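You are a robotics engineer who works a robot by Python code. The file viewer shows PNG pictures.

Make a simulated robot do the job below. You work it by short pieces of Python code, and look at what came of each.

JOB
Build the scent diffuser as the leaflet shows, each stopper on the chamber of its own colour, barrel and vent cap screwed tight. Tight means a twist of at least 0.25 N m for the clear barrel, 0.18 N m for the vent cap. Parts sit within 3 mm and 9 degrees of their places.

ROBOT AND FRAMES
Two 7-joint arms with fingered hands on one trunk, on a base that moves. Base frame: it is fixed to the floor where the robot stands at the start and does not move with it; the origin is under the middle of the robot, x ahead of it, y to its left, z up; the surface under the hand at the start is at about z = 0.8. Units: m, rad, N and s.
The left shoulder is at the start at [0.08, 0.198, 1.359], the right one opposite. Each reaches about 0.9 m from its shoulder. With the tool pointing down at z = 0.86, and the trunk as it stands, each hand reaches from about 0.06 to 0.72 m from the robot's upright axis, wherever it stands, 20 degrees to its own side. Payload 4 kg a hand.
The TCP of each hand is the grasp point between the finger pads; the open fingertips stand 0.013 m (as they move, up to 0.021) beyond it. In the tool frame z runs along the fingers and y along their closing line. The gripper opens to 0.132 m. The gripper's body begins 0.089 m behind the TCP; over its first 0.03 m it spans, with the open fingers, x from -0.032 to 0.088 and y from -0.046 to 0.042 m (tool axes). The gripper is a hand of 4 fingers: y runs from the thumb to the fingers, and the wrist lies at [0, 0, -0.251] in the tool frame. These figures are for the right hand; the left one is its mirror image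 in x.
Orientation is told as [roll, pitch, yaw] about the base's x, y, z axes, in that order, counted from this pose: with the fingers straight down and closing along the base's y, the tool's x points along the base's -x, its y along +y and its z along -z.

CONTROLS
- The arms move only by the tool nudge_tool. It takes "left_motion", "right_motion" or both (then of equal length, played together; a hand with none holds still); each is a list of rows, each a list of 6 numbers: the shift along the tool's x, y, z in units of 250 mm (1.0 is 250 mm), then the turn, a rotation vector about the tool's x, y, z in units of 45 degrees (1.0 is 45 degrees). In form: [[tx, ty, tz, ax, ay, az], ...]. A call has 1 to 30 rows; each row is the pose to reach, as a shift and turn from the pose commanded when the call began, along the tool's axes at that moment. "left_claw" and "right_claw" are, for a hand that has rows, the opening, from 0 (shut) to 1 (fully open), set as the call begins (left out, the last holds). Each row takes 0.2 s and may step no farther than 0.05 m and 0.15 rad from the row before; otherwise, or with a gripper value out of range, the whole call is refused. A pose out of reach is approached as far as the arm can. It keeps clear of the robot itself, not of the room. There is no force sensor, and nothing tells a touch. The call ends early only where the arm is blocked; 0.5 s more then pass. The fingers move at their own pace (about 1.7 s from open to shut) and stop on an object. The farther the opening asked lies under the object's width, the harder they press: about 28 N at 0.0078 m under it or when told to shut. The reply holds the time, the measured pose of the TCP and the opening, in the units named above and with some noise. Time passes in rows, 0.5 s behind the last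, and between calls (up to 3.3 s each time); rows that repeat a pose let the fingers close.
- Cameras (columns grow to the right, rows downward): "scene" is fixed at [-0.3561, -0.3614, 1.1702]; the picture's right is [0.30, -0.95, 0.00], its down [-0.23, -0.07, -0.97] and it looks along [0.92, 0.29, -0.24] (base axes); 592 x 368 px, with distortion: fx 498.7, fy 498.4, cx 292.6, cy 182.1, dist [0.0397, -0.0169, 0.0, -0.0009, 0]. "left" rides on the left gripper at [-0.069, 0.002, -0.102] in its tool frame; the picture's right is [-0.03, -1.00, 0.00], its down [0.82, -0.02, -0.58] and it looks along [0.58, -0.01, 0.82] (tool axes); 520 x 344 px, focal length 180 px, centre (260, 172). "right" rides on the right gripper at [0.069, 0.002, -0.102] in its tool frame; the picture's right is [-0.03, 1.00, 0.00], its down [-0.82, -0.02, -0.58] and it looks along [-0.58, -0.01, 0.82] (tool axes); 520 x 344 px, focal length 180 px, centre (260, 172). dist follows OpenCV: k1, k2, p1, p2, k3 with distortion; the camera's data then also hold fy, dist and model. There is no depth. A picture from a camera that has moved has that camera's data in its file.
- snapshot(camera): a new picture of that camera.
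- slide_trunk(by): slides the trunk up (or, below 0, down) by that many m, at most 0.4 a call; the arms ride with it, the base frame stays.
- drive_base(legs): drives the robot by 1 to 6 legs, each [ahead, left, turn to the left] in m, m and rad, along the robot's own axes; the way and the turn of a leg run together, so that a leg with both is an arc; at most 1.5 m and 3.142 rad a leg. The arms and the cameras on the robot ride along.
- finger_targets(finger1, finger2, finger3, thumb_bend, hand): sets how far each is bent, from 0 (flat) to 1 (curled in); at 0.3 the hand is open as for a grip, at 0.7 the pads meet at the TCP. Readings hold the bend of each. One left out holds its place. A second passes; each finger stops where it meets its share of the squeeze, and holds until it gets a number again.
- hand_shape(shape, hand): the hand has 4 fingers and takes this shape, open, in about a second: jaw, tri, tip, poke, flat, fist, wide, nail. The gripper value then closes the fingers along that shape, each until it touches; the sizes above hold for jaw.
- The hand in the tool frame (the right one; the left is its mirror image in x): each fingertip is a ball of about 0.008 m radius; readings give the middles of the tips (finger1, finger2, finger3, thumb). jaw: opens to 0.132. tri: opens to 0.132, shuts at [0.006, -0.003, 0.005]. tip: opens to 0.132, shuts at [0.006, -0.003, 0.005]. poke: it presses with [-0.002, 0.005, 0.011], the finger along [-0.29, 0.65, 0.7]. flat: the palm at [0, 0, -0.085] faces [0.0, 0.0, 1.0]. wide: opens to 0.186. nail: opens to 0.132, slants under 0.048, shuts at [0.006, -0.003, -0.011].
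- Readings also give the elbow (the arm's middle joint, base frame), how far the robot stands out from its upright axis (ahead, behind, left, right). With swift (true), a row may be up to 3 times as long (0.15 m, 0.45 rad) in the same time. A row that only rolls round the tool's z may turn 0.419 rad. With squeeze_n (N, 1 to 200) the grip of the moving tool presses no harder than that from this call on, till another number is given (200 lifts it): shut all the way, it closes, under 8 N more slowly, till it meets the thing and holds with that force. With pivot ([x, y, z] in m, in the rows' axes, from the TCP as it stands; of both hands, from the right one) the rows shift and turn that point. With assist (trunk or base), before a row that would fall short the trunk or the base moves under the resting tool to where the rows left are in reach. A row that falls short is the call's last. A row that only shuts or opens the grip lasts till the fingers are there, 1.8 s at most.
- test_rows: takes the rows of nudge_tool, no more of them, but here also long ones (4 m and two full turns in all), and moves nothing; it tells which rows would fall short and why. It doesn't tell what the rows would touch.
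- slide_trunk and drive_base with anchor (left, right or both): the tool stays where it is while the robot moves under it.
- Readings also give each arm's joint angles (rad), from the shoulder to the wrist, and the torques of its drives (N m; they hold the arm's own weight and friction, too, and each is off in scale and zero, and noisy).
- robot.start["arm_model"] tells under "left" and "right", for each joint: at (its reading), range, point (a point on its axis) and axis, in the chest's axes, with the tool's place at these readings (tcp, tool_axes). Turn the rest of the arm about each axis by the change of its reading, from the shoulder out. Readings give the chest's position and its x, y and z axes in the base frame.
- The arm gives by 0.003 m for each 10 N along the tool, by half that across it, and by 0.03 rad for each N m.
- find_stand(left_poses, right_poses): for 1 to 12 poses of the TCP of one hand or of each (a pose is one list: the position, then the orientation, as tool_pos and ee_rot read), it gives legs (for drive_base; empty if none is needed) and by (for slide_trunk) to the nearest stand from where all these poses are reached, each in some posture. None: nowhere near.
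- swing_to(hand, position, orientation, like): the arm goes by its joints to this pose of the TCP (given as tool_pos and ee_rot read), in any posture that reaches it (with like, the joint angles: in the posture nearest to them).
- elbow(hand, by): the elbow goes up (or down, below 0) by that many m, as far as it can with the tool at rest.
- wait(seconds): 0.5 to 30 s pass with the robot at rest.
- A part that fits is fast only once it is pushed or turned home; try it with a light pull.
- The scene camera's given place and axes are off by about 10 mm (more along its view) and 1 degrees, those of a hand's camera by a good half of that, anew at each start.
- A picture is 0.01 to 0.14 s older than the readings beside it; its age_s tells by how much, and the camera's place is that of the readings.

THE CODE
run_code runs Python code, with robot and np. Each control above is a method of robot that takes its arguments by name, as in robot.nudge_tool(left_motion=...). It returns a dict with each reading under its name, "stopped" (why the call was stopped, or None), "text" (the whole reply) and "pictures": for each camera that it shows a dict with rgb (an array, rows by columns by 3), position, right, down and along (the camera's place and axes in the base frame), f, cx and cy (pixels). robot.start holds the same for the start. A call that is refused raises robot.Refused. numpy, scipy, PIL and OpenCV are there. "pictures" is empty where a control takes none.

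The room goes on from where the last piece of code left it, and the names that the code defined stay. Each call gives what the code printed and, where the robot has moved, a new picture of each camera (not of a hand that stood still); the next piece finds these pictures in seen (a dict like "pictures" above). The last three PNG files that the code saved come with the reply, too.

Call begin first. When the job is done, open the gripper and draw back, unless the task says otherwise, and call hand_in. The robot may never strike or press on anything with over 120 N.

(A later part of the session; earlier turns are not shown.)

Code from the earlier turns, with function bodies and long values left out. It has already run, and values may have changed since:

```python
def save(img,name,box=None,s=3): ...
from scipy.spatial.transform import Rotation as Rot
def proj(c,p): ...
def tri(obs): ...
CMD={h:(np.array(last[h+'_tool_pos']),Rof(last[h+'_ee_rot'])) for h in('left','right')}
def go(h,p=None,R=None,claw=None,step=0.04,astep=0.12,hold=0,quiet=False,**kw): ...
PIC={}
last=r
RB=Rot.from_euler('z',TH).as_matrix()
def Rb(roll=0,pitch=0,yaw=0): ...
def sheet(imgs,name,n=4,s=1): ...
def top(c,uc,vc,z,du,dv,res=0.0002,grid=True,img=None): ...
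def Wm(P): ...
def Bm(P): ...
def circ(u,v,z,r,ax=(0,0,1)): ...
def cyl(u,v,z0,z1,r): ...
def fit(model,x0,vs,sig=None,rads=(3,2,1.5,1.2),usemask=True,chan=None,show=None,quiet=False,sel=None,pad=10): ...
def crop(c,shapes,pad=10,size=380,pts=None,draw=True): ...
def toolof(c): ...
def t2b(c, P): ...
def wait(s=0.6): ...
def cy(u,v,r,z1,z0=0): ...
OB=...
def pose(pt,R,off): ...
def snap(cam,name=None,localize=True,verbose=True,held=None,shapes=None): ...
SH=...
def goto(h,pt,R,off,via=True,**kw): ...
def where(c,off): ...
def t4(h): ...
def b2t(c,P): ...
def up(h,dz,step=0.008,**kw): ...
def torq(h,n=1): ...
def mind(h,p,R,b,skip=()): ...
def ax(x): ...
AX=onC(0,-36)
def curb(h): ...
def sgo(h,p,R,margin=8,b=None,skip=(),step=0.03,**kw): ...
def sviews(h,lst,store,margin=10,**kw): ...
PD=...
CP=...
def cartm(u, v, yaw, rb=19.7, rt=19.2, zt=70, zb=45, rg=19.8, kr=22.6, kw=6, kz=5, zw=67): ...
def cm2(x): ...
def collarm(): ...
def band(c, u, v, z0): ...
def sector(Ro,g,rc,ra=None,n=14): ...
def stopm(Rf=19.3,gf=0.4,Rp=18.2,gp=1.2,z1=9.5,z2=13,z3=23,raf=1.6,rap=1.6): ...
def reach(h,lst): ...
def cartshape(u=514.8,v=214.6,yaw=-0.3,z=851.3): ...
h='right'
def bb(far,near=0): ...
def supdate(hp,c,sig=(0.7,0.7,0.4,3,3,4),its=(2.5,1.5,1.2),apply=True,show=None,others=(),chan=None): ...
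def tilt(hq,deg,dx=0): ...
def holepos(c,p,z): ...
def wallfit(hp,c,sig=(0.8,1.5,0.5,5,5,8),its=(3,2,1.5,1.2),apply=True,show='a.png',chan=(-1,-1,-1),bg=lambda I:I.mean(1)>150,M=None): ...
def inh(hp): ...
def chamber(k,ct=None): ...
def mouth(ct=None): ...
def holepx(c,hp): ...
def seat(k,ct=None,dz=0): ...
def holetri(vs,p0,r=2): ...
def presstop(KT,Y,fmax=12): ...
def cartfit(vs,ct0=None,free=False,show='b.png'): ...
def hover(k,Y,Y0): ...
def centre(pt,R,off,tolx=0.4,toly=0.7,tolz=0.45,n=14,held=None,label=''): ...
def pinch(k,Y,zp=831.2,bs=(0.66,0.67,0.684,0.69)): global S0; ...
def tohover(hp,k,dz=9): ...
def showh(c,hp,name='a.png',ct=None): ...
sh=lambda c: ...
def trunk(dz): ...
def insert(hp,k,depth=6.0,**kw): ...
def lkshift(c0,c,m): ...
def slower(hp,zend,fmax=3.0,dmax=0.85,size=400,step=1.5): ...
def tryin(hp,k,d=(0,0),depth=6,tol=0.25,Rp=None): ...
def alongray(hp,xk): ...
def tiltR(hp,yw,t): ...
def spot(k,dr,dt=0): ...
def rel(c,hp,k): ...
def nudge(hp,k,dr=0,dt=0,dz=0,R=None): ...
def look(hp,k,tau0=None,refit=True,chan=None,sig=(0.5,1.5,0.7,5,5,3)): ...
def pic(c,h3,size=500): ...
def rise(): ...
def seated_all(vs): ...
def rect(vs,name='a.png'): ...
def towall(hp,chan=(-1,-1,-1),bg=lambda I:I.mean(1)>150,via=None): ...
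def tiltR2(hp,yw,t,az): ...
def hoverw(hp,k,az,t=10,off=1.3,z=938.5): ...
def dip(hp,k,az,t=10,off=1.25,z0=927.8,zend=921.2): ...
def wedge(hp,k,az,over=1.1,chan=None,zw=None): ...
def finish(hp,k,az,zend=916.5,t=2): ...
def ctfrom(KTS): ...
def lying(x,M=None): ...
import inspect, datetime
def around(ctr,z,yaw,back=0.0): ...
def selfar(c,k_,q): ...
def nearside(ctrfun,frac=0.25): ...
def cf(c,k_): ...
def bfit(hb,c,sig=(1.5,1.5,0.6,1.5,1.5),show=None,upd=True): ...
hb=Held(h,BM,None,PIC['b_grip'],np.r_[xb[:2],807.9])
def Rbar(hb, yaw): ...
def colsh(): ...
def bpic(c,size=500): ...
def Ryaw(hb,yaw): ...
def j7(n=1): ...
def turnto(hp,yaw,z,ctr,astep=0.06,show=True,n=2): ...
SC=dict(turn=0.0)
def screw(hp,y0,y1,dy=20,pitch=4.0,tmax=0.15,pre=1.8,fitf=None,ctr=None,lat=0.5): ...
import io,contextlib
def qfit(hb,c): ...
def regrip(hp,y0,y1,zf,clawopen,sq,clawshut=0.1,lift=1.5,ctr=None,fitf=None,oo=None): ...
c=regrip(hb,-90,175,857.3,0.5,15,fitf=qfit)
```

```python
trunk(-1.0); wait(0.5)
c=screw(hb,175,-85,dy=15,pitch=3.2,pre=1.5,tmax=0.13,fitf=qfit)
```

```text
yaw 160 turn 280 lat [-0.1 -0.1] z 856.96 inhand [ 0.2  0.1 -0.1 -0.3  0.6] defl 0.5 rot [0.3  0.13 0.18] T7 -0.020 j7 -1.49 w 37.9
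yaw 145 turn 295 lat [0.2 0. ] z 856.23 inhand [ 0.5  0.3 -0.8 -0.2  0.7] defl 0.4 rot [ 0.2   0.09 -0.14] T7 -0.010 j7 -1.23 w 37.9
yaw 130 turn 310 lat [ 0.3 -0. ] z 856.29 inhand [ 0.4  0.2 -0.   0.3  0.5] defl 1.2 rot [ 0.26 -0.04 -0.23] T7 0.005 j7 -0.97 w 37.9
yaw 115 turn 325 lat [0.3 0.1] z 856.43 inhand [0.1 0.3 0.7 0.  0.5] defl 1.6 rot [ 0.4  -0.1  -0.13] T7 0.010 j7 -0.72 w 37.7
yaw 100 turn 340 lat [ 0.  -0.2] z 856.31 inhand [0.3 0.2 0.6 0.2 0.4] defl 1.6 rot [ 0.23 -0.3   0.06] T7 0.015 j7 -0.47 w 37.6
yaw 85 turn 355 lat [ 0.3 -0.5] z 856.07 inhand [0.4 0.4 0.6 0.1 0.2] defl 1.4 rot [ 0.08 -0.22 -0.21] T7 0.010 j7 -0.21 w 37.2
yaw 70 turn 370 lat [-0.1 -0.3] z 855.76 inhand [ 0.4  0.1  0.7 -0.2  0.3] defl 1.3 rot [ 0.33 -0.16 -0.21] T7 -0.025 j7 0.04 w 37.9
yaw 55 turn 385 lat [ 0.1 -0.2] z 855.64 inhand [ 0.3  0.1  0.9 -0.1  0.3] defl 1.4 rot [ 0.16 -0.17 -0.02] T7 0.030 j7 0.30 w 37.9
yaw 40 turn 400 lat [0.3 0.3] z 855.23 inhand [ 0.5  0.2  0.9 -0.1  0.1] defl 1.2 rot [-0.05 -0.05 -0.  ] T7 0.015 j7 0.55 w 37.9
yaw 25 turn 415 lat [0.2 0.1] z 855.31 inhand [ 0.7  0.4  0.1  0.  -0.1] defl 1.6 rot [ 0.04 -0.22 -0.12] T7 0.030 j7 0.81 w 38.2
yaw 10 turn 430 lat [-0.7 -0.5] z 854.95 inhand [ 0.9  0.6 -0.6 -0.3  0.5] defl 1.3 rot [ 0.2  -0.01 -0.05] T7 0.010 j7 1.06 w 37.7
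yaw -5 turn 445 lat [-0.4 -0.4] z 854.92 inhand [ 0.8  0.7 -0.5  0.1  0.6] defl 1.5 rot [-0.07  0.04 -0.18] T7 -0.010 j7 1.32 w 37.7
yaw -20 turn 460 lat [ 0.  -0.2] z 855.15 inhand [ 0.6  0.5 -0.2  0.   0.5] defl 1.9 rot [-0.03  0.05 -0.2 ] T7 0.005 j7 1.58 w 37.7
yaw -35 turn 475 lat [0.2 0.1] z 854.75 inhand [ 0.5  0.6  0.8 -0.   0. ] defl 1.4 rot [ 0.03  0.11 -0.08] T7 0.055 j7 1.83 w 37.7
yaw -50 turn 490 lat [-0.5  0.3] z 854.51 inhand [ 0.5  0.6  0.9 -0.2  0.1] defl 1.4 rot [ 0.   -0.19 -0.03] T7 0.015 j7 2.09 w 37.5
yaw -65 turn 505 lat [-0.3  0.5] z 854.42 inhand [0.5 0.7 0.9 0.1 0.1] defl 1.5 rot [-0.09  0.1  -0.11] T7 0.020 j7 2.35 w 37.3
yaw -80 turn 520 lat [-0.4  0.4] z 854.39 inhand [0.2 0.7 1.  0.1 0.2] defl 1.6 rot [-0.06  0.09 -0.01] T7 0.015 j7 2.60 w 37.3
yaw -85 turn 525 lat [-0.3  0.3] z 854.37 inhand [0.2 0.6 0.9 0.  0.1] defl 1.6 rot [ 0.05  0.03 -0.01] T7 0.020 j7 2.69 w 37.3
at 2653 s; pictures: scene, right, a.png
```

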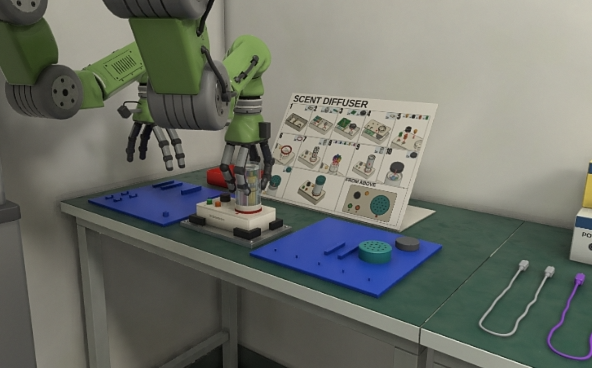

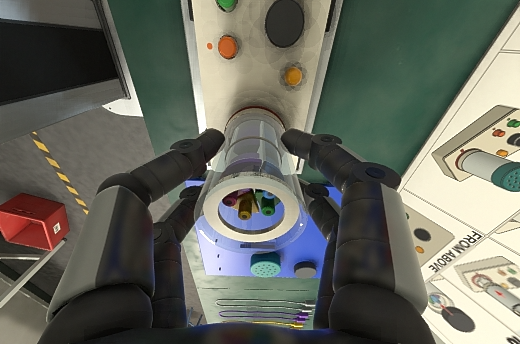

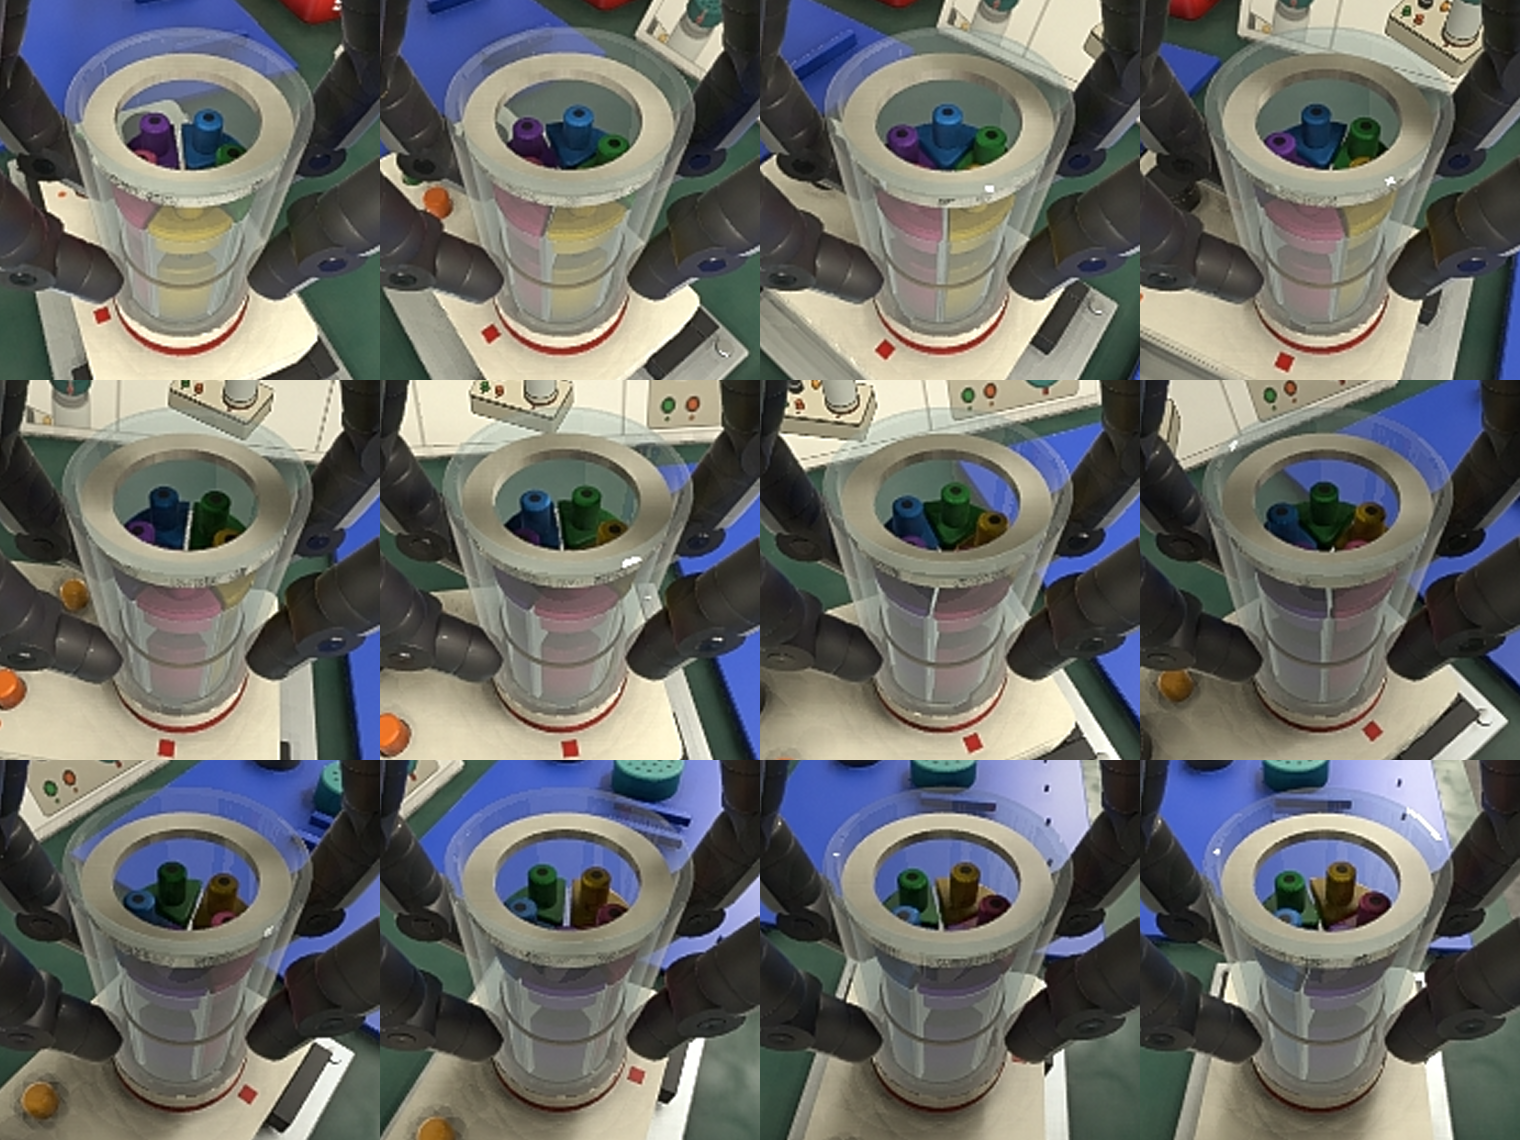

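```python
c=regrip(hb,-85,175,855.2,0.5,15,fitf=qfit)
trunk(-1.0); wait(0.5)
c=screw(hb,175,-85,dy=10,pitch=3.0,pre=1.5,tmax=0.12,fitf=qfit)
```

```text
[0.5, 0.5, 0.5, 0.5] [[17.3, 41.9, 5.2], [-17.8, 40.6, 5.7], [-17.2, -39.9, 5.1], [18.8, -39.6, 5.0]] gaps near 65.5 far 64.5
  e(tool) [-0.32  0.57 -1.11];  e(tool) [-0.69 -0.33 -0.2 ];  e(tool) [-0.7  -0.35 -0.19];  e(tool) [0.28 0.14 0.  ];
in hand before closing [ 0.13 -0.05  0.1  -0.04  0.16]
    [0.59, 0.6, 0.59, 0.59] [[18.0, 26.1, 5.2], [-18.3, 24.6, 5.6], [-18.2, -25.0, 5.6], [19.1, -25.2, 4.8]] gaps near 35.3 far 33.6
part at [515.33 214.78 854.65] rot [ -0.02  -0.2  154.89]
T [ 0.12 10.14 12.84  7.54 -0.06 -0.04 -0.08]
in hand after closing [ 0.1  -0.01  0.47 -0.11  0.26]
yaw 165 turn 535 lat [-0.  -0.2] z 854.09 inhand [ 0.   0.   0.6 -0.2  0.3] defl -0.0 rot [0.19 0.16 0.08] T7 -0.005 j7 -1.57 w 36.7
yaw 155 turn 545 lat [0.3 0.7] z 854.08 inhand [-0.   0.5 -0.3 -0.4  0.8] defl 0.8 rot [ 0.15  0.23 -0.05] T7 0.005 j7 -1.40 w 37.0
yaw 145 turn 555 lat [0.7 0.4] z 854.31 inhand [ 0.2  0.4 -0.6 -0.2  0.8] defl 1.5 rot [ 0.28  0.09 -0.08] T7 -0.015 j7 -1.23 w 37.0
yaw 135 turn 565 lat [0.5 0.2] z 854.25 inhand [ 0.2  0.3 -0.4  0.   0.7] defl 1.5 rot [ 0.3  -0.09 -0.08] T7 0.005 j7 -1.06 w 37.0
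yaw 125 turn 575 lat [0.6 0.2] z 853.82 inhand [0.  0.3 0.9 0.1 0.3] defl 1.2 rot [ 0.3  -0.21  0.05] T7 0.020 j7 -0.89 w 37.2
yaw 115 turn 585 lat [0.5 0.1] z 853.88 inhand [-0.   0.2  1.1 -0.2  0.4] defl 1.5 rot [ 0.25  0.07 -0.16] T7 0.020 j7 -0.72 w 37.1
yaw 105 turn 595 lat [ 0.2 -0. ] z 853.62 inhand [ 0.1  0.1  1.  -0.2  0.3] defl 1.3 rot [0.31 0.17 0.07] T7 0.015 j7 -0.56 w 37.1
yaw 95 turn 605 lat [ 0.2 -0. ] z 853.64 inhand [ 0.   0.3  1.  -0.1  0.5] defl 1.5 rot [ 0.49 -0.07  0.18] T7 0.005 j7 -0.38 w 37.1
yaw 85 turn 615 lat [ 0.  -0.1] z 853.45 inhand [ 0.   0.2  1.1 -0.2  0.3] defl 1.4 rot [ 0.2  -0.05 -0.02] T7 0.050 j7 -0.21 w 37.3
yaw 75 turn 625 lat [ 0.2 -0.1] z 853.06 inhand [ 0.   0.3  1.1 -0.2  0.3] defl 1.1 rot [ 0.18 -0.22 -0.05] T7 0.015 j7 -0.04 w 37.3
yaw 65 turn 635 lat [ 0.3 -0.3] z 852.93 inhand [ 0.1  0.5  1.1 -0.2  0.1] defl 1.3 rot [ 0.07 -0.03 -0.22] T7 -0.015 j7 0.13 w 36.7
yaw 55 turn 645 lat [ 0.5 -0.3] z 853.06 inhand [ 0.1  0.4  1.1 -0.4 -0.1] defl 1.6 rot [0.18 0.29 0.08] T7 0.030 j7 0.29 w 37.0
yaw 45 turn 655 lat [ 0.4 -0.2] z 852.82 inhand [ 0.1  0.3  1.1 -0.2  0.1] defl 1.4 rot [ 0.17 -0.01 -0.25] T7 -0.020 j7 0.47 w 37.2
yaw 35 turn 665 lat [-0.1 -0.4] z 853.03 inhand [ 0.5  0.3 -0.3 -0.1  0.4] defl 1.7 rot [ 0.12 -0.07  0.1 ] T7 0.000 j7 0.63 w 37.0
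yaw 25 turn 675 lat [-0.2 -0.4] z 852.68 inhand [ 0.4  0.4 -0.1 -0.1  0.4] defl 1.4 rot [-0.01 -0.11  0.13] T7 -0.030 j7 0.81 w 36.9
yaw 15 turn 685 lat [-0.2 -0.5] z 852.47 inhand [ 0.5  0.3 -0.1 -0.2  0.4] defl 1.3 rot [ 0.1  -0.09 -0.05] T7 0.025 j7 0.98 w 37.1
yaw 5 turn 695 lat [-0.3 -0.4] z 852.53 inhand [ 0.5  0.3 -0.3 -0.4  0.6] defl 1.5 rot [ 0.14 -0.12  0.24] T7 0.045 j7 1.15 w 37.1
yaw -5 turn 705 lat [-0.4 -0.3] z 852.36 inhand [ 0.6  0.5 -0.2 -0.1  0.5] defl 1.4 rot [ 0.04 -0.09  0.1 ] T7 0.135 j7 1.32 w 36.9
at 2712 s; pictures: scene, right, a.png
```

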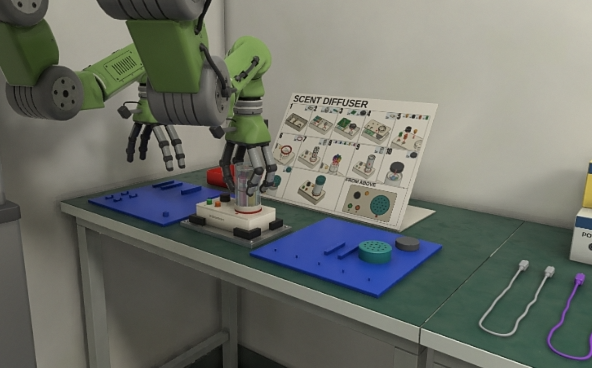

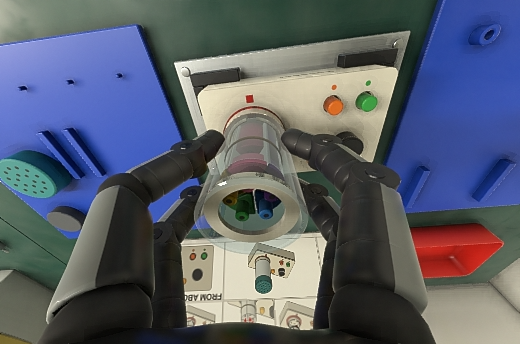

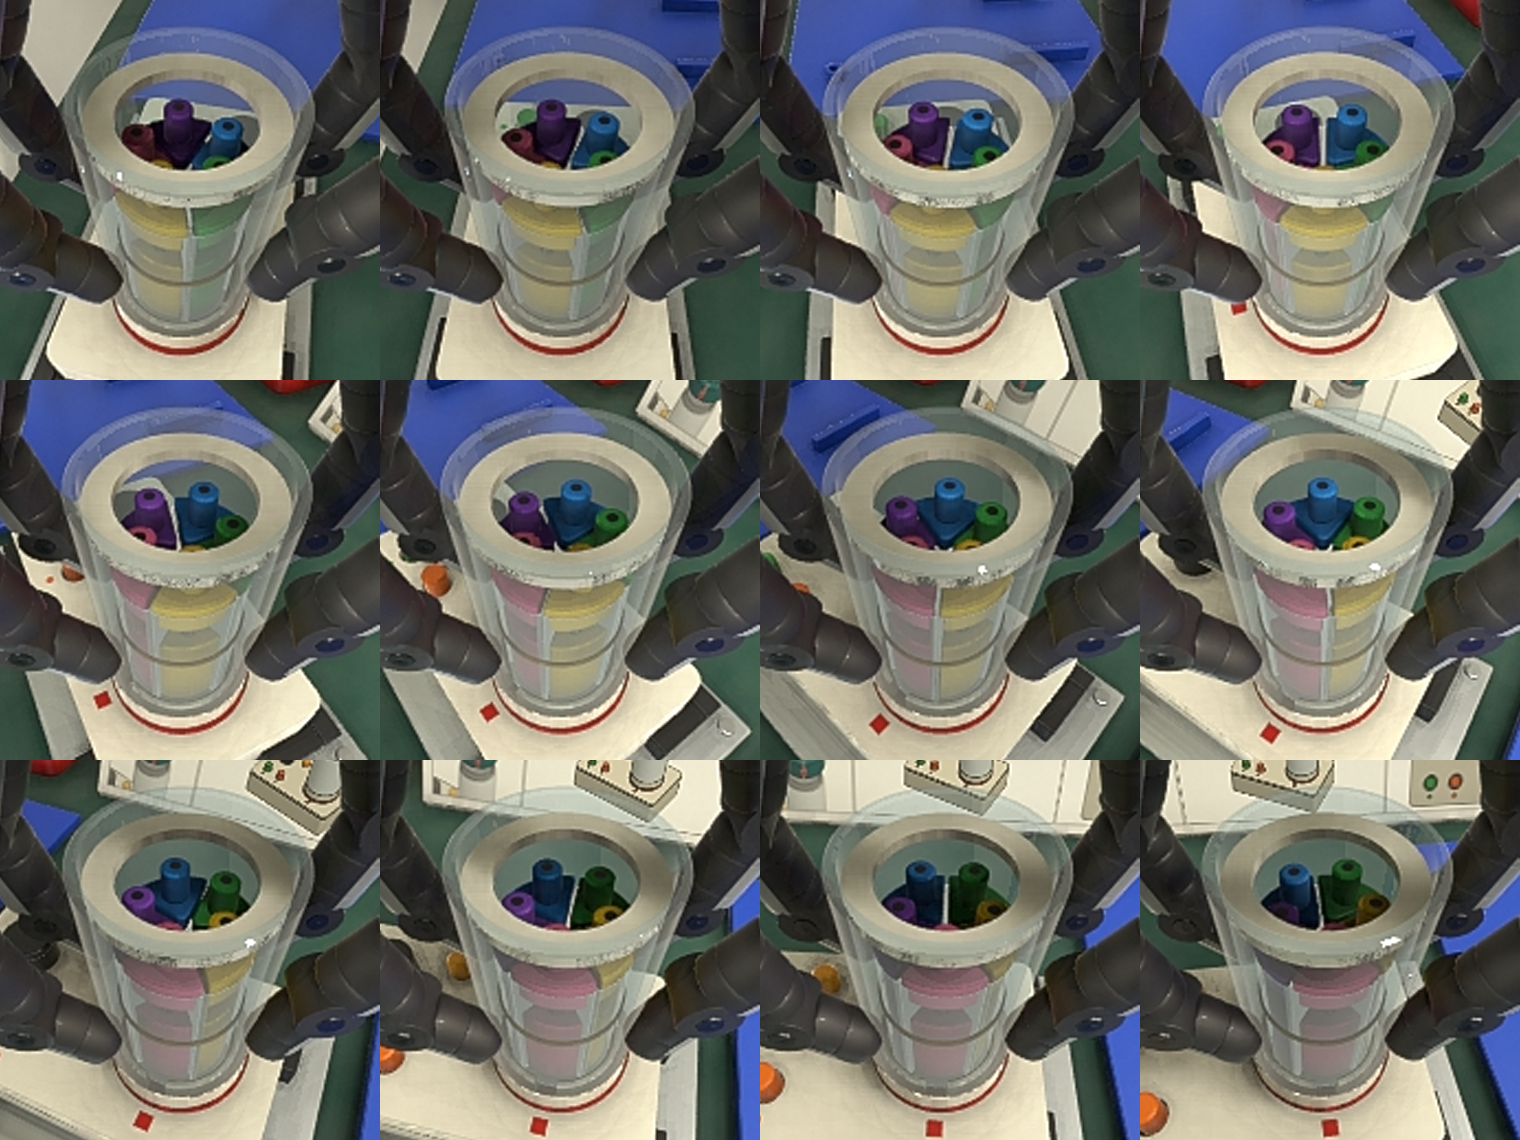

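```python
go(h,claw=0.1,hold=3,squeeze_n=22,quiet=True); wait(0.5); t4(h); print('T7',j7(4))
c=screw(hb,SC['yaw'],SC['yaw']-30,dy=3,pitch=3.0,pre=1.5,tmax=0.40,fitf=qfit); print('T7',j7(6)); t4(h)
```

```text
[0.6, 0.6, 0.6, 0.59] [[18.0, 26.1, 5.2], [-17.7, 26.2, 3.9], [-18.8, -25.0, 4.4], [19.1, -25.2, 4.8]] gaps near 35.3 far 35.2
T7 0.1225
yaw -8 turn 708 lat [-0.7 -0.5] z 852.16 inhand [0.5 0.6 0.1 0.  0.5] defl 1.3 rot [-0.07 -0.18  0.45] T7 0.165 j7 1.37 w 36.8
yaw -11 turn 711 lat [-0.9 -0.4] z 852.39 inhand [0.6 0.5 0.  0.1 0.3] defl 1.6 rot [-0.01 -0.01  0.49] T7 0.210 j7 1.42 w 36.8
yaw -14 turn 714 lat [-0.8 -0.4] z 852.18 inhand [ 0.6  0.6  0.4  0.2 -0.2] defl 1.4 rot [-0.18 -0.05  0.63] T7 0.300 j7 1.47 w 37.2
yaw -17 turn 717 lat [-0.7 -0. ] z 852.23 inhand [ 0.7  0.5  0.3 -0.   0.2] defl 1.5 rot [ 0.13 -0.19  0.69] T7 0.295 j7 1.52 w 37.2
yaw -20 turn 720 lat [-0.6 -0.1] z 852.09 inhand [ 0.5  0.5  1.1  0.4 -1.1] defl 1.4 rot [-0.   -0.15  0.93] T7 0.410 j7 1.56 w 37.2
T7 0.42166666666666663
    [0.6, 0.6, 0.6, 0.59] [[18.0, 24.4, 4.1], [-17.6, 25.0, 4.3], [-18.8, -25.0, 4.4], [18.5, -24.8, 4.1]] gaps near 33.2 far 34.0
at 2726 s; pictures: scene, right, a.png
```

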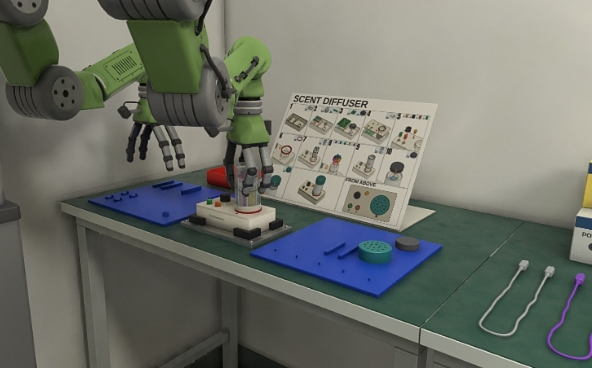

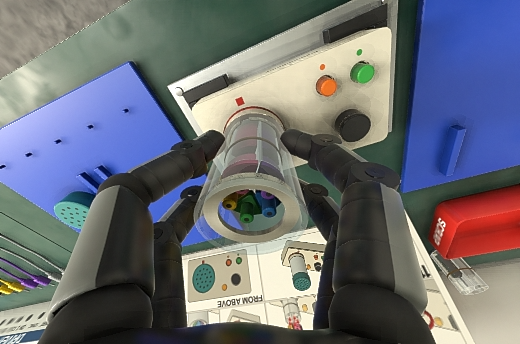

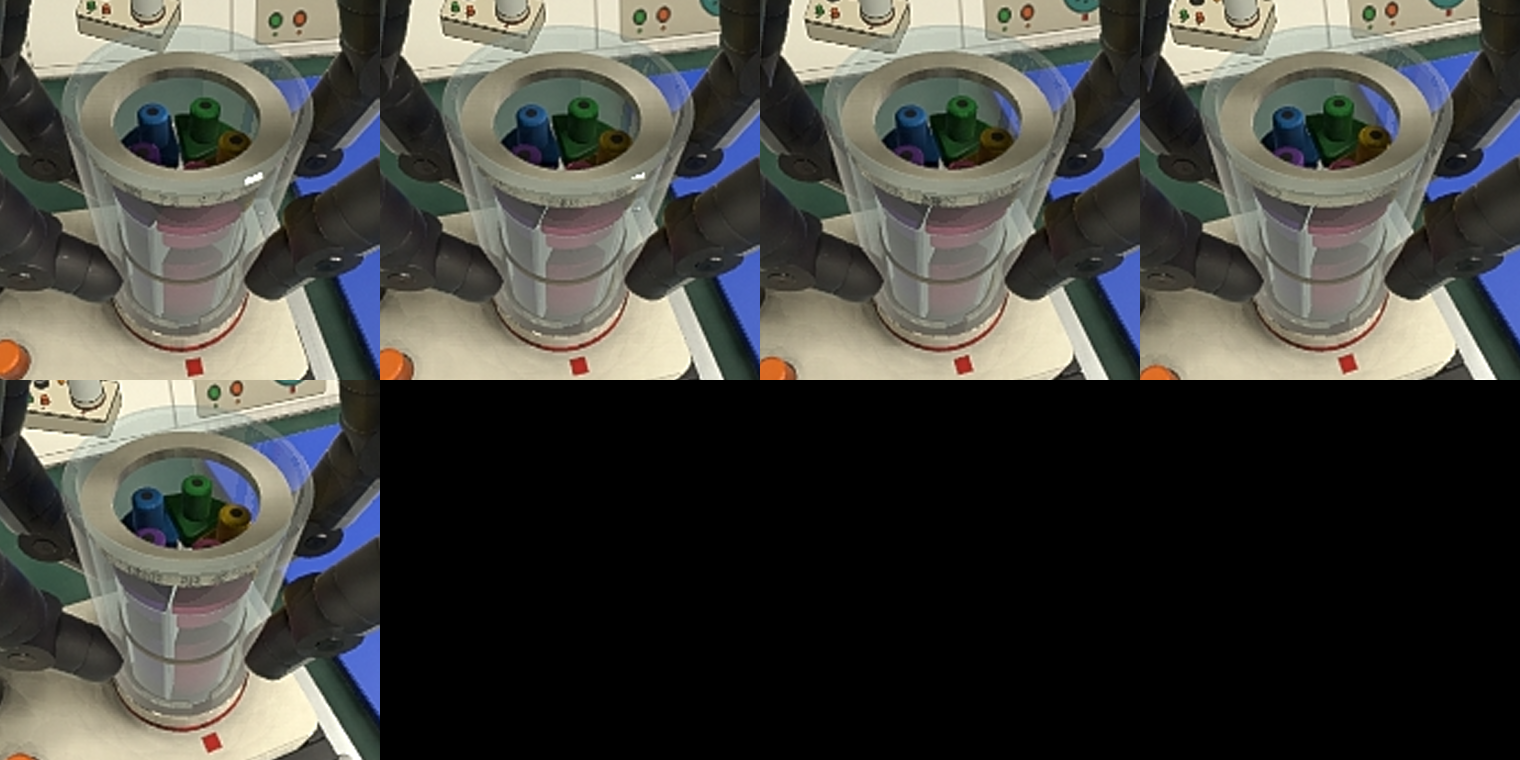

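```python
go(h,claw=0.55,hold=7,quiet=True); wait(0.5); t4(h); print('T7 free',j7(4))
c=snap(h,held=hb.mask()); 
up(h,70,step=0.012); go(h,claw=1.0,hold=6,quiet=True)
OB['barrel']=cy(*AX[:2],27.5,948.5)
dz=(1.424-last['chest position'][2])*1e3; print(dz)
if dz>3: trunk(min(dz,25))
VC=[]; BMASK=[cyl(*AX[:2],853,949,28)]
sviews(h,[around(AX,965,-60),around(AX,965,10),around(AX,965,80),around(AX,965,150)],VC,margin=12)
def selfar2(c,k_,q):
    cl=proj(c,Wm(np.r_[AX[:2],942.])); return q[:,1]>cl[1]-8 if k_==0 else q[:,1]<cl[1]+4
xl=fit(lambda x:[circ(x[0],x[1],x[2],24.13),circ(x[0],x[1],x[2],16.75)],[*AX[:2],941.8],VC,chan=[(1,1,0),(-1,-1,0)],sig=(2,2,2),sel=selfar2)
sheet([crop(c,[circ(*xl,24.13),circ(*xl,16.75),circ(*AX[:2],853.6,28.5),circ(xl[0],xl[1],xl[2]+6,26.7)],size=750,pad=20) for c in VC],'a.png',2)
```

```text
[0.48, 0.48, 0.48, 0.48] [[18.2, 43.9, 5.2], [-18.0, 43.6, 5.7], [-17.8, -44.0, 5.1], [19.1, -45.2, 5.1]] gaps near 73.1 far 71.6
T7 free -0.024999999999999998
loc right pts 101 / 118 edges 406 / 582 shift [-0.  -0.1  0. ] [0.1 0.5 0.2]
3.4999999999998366
loc right pts 91 / 110 edges 488 / 596 shift [-0.5  0.1 -0.3] [ 0.3  0.7 -0.2]
loc right pts 254 / 283 edges 248 / 328 shift [ 0.  -0.9 -0.9] [-0.3  0.6 -1.4]
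loc right pts 20 / 29 edges 281 / 347 shift [-0.7 -0.1 -0.6] [ 0.  -0.3  0.2]
loc right pts 5 / 7 edges 298 / 332 shift [ 0.   0.5 -0.1] [-0.1  0.1 -0.4]
fit [515.15 215.06 942.02] n 459 med 0.18
at 2747 s; pictures: scene, right, left, a.png
```

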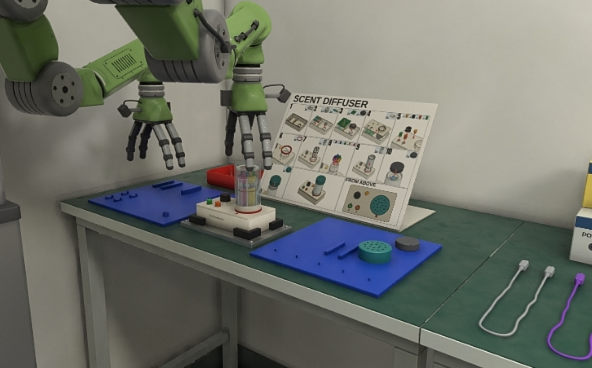

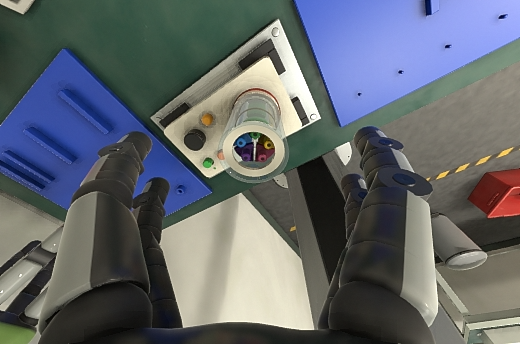

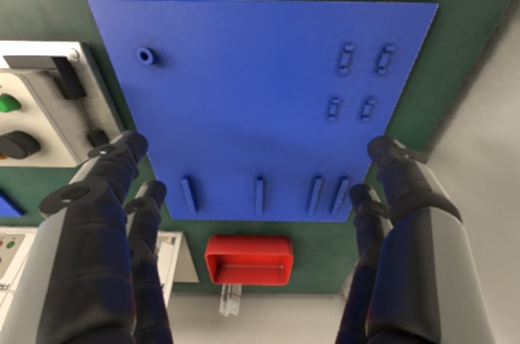

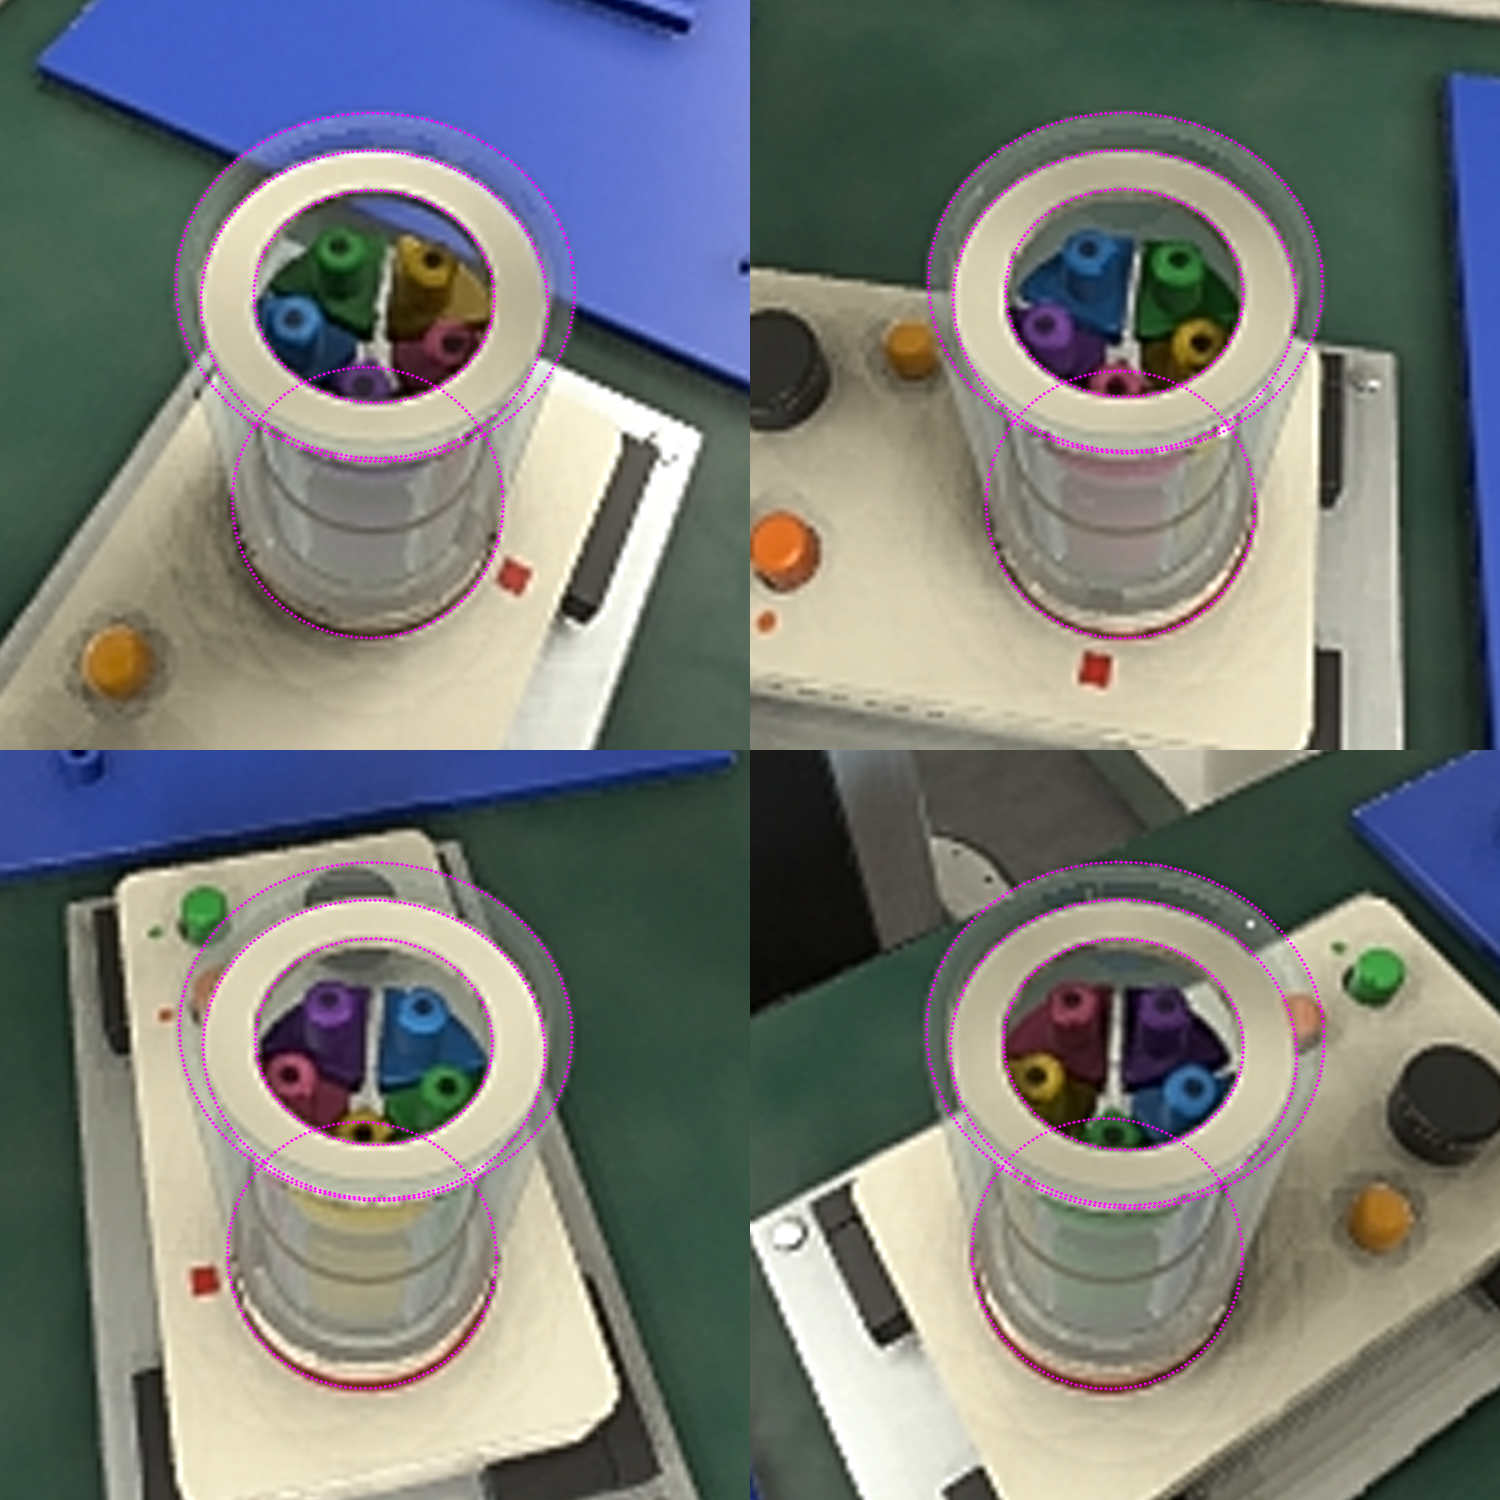

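```python
BT=xl.copy(); OB['barrel']=cy(*BT[:2],26.8,948.0)
print(SH.keys())
VP=[]; MID=(np.array(PD[:2])+np.array(CP[:2]))/2
sviews(h,[around(PD,865,130),around(PD,865,40),around(PD,865,-50),around(CP,875,-70),around(CP,875,20),around(CP,875,110)],VP,margin=12)
sheet([crop(c,[cyl(*PD[:2],808,821.3,22.4)],size=500,pad=12,draw=False) for c in VP[:3]]+[crop(c,[cyl(*CP[:2],808,829.6,30)],size=500,pad=12,draw=False) for c in VP[3:]],'a.png',3)
```

```text
dict_keys(['blk0', 'blk1', 'blk2', 'blk3', 'blk4', 'blk5', 'blk6', 'blk7', 'plate', 'cvo', 'cdo', 'cdg', 'cred'])
loc right pts 29 / 30 edges 0 / 0 shift [ 0.1  0.4 -0.8] [ 0.2 -0.1  0.1]
loc right pts 54 / 68 edges 0 / 0 shift [0.3 0.6 0.3] [-0.5 -0.1  0.1]
loc right pts 25 / 29 edges 0 / 0 shift [-0.7  0.5 -0. ] [ 0.3 -0.8  1.1]
loc right pts 30 / 30 edges 0 / 0 shift [-0.1  0.1 -0. ] [ 0.1  0.  -0.1]
loc right pts 57 / 71 edges 0 / 0 shift [ 0.1  0.7 -0.4] [ 0.1  0.5 -0.8]
loc right pts 34 / 40 edges 0 / 0 shift [0.5 0.1 0. ] [ 0.1 -0.4  0.5]
at 2768 s; pictures: scene, right, a.png
```

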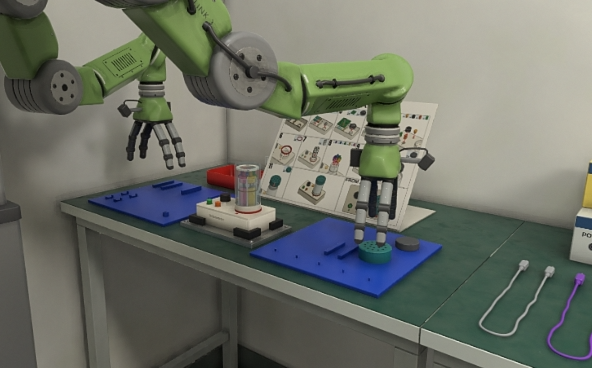

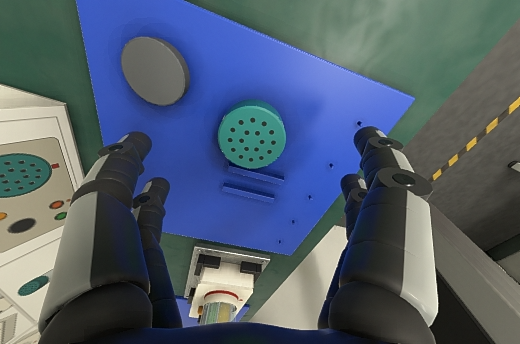

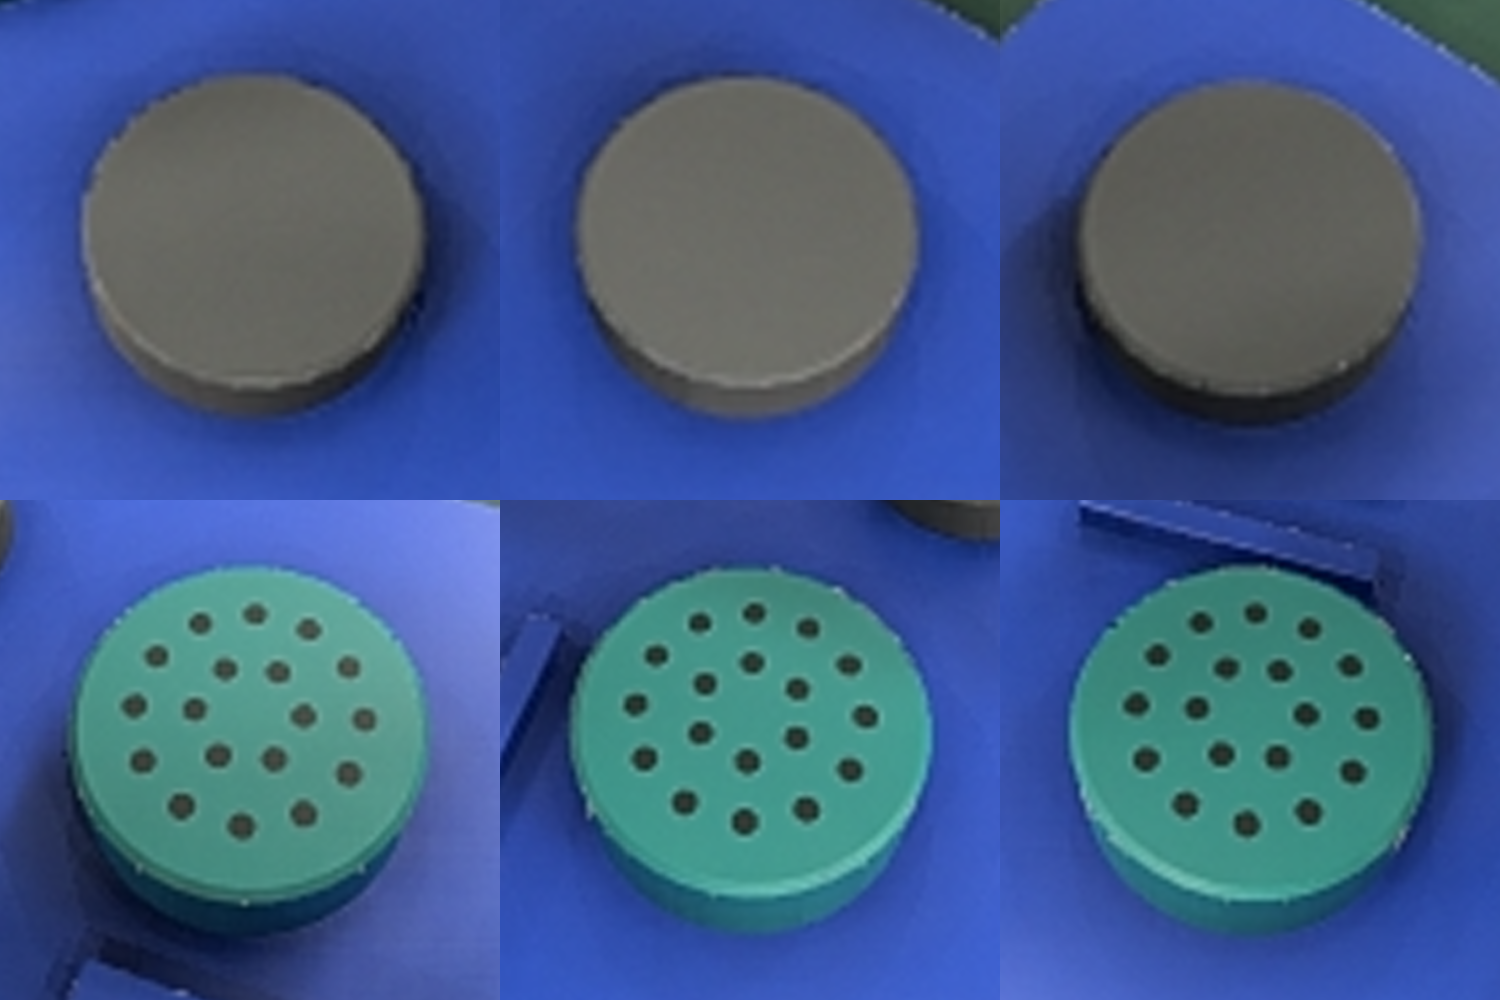

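```python
PCH=(1,0,-1); KCH=(0,1,-1)
xp=fit(lambda x:[cyl(x[0],x[1],x[2],x[3],x[4])],[*PD[:2],808,821.3,22.4],VP,chan=PCH,sig=(2,2,1,2,1))
xc=fit(lambda x:[cyl(x[0],x[1],x[2],x[3],x[4])],[*CP[:2],808,829,30],VP,chan=KCH,sig=(2,2,1,2,1))
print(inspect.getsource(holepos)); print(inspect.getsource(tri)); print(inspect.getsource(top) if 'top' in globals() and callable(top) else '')
sheet([crop(c,[cyl(*xp)],size=500,pad=12) for c in VP[:3]]+[crop(c,[cyl(*xc)],size=500,pad=12) for c in VP[3:]],'a.png',3)
```

```text
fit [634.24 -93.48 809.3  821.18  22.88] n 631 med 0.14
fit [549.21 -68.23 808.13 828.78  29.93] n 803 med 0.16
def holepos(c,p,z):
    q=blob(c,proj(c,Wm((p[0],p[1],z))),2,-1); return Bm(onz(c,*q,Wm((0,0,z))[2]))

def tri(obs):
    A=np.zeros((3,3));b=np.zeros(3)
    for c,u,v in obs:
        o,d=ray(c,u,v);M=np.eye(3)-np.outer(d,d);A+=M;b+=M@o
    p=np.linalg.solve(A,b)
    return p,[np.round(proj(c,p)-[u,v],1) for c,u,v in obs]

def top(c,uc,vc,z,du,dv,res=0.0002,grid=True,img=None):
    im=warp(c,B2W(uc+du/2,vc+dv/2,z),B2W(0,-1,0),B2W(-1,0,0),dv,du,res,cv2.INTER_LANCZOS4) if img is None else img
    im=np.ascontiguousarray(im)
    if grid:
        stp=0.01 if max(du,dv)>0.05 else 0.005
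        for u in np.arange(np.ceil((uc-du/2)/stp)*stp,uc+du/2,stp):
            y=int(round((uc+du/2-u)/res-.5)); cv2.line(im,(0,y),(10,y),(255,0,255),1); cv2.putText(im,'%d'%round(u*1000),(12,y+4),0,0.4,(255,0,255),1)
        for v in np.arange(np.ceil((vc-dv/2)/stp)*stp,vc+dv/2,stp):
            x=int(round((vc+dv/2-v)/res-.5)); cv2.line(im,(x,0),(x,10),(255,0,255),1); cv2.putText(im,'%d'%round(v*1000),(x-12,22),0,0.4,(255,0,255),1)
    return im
at 2768 s; pictures: a.png
```

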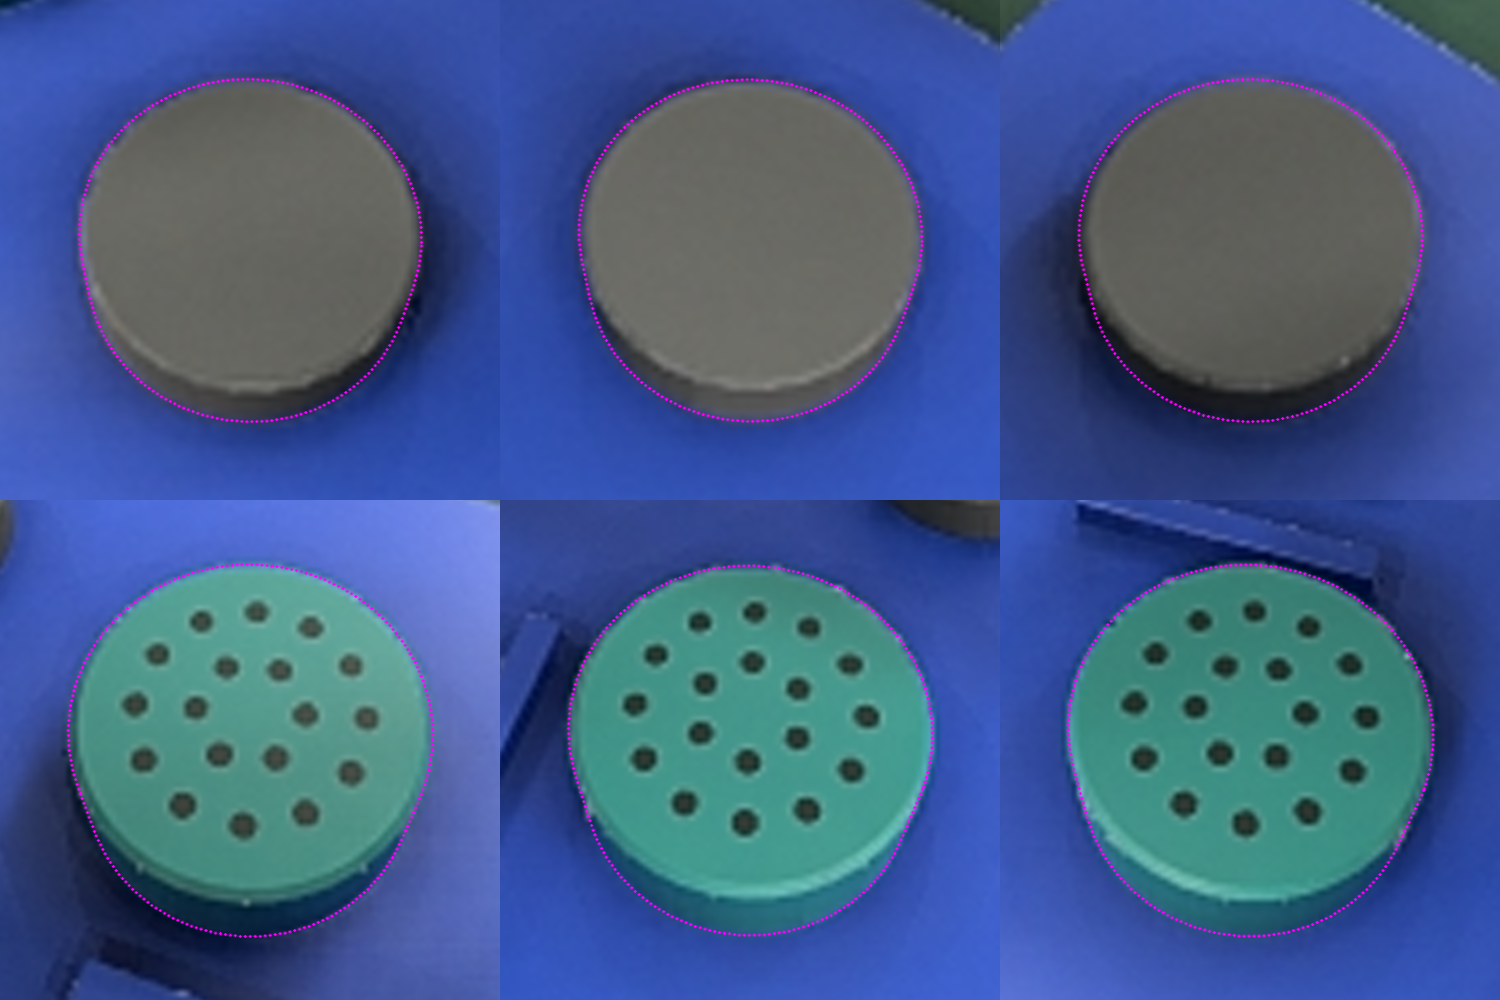

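```python
PD=xp[:2].copy(); CP=xc[:2].copy(); OB['pad']=cy(*PD,23,821.5); OB['cap']=cy(*CP,30,829.6)
RG=Rb(0,0,20); O5=np.array([0.2,0.3,5.])
PM=[cyl(0,0,0.8,13.2,22.9)]
sgo(h,*pose((*PD,860),RG,O5),margin=12,step=0.02)
go(h,claw=52/132,hold=7,squeeze_n=20,quiet=True); t4(h)
print(mind(h,*pose((*PD,820),RG,O5),curb(h)),mind(h,*pose((*PD,820),RG,O5),curb(h),skip=('mat',)))
c=centre((*PD,836),RG,O5,tolx=0.6,toly=0.6,tolz=1.2,n=6)
x=fit(lambda x:[PM[0]+[x[0],x[1],808]],PD,[c],chan=PCH,sig=(2,2)); PDl=x.copy()
c=centre((*PDl,824),RG,O5,tolx=0.4,toly=0.5,tolz=0.8,n=10); print(where(c,O5))
for i in range(3):
    dz=where(c,O5)[2]-820.1
    if dz<0.5: break
    trunk(-min(dz,2.2)); wait(0.5); c=snap(h,verbose=False); print(np.round(where(c,O5),2))
x=fit(lambda x:[PM[0]+[x[0],x[1],808]],PDl,[c],chan=PCH,sig=(2,2)); print('pad in tool',b2t(c,[*x,808])); PIC['pd_pre']=c
save(crop(c,[PM[0]+[*x,808]],size=700,pad=30),'a.png',s=1)
```

```text
[0.54, 0.55, 0.55, 0.54] [[18.1, 33.7, 4.9], [-17.2, 32.2, 5.1], [-17.8, -33.2, 4.8], [18.6, -34.4, 4.5]] gaps near 52.1 far 49.4
(1.8, 'mat', 'f2nail') (6.2, 'pad', 'f2d')
  e(tool) [0.95 0.54 2.11];  e(tool) [ 0.92 -0.3  -0.06];  e(tool) [-0.02 -0.69 -0.05];  e(tool) [ 0.48 -0.34 -0.24];
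fit [634.41 -93.66] n 124 med 0.13
  e(tool) [0.21 1.13 0.31];  e(tool) [ 0.24 -0.04  0.56];
[634.1984 -93.7752 823.445 ]
[634.28 -93.73 821.55]
[634.07 -93.68 819.72]
fit [634.5  -93.64] n 136 med 0.13
pad in tool [-0.2454  0.1605 16.7179]
at 2785 s; pictures: scene, right, left, a.png
```

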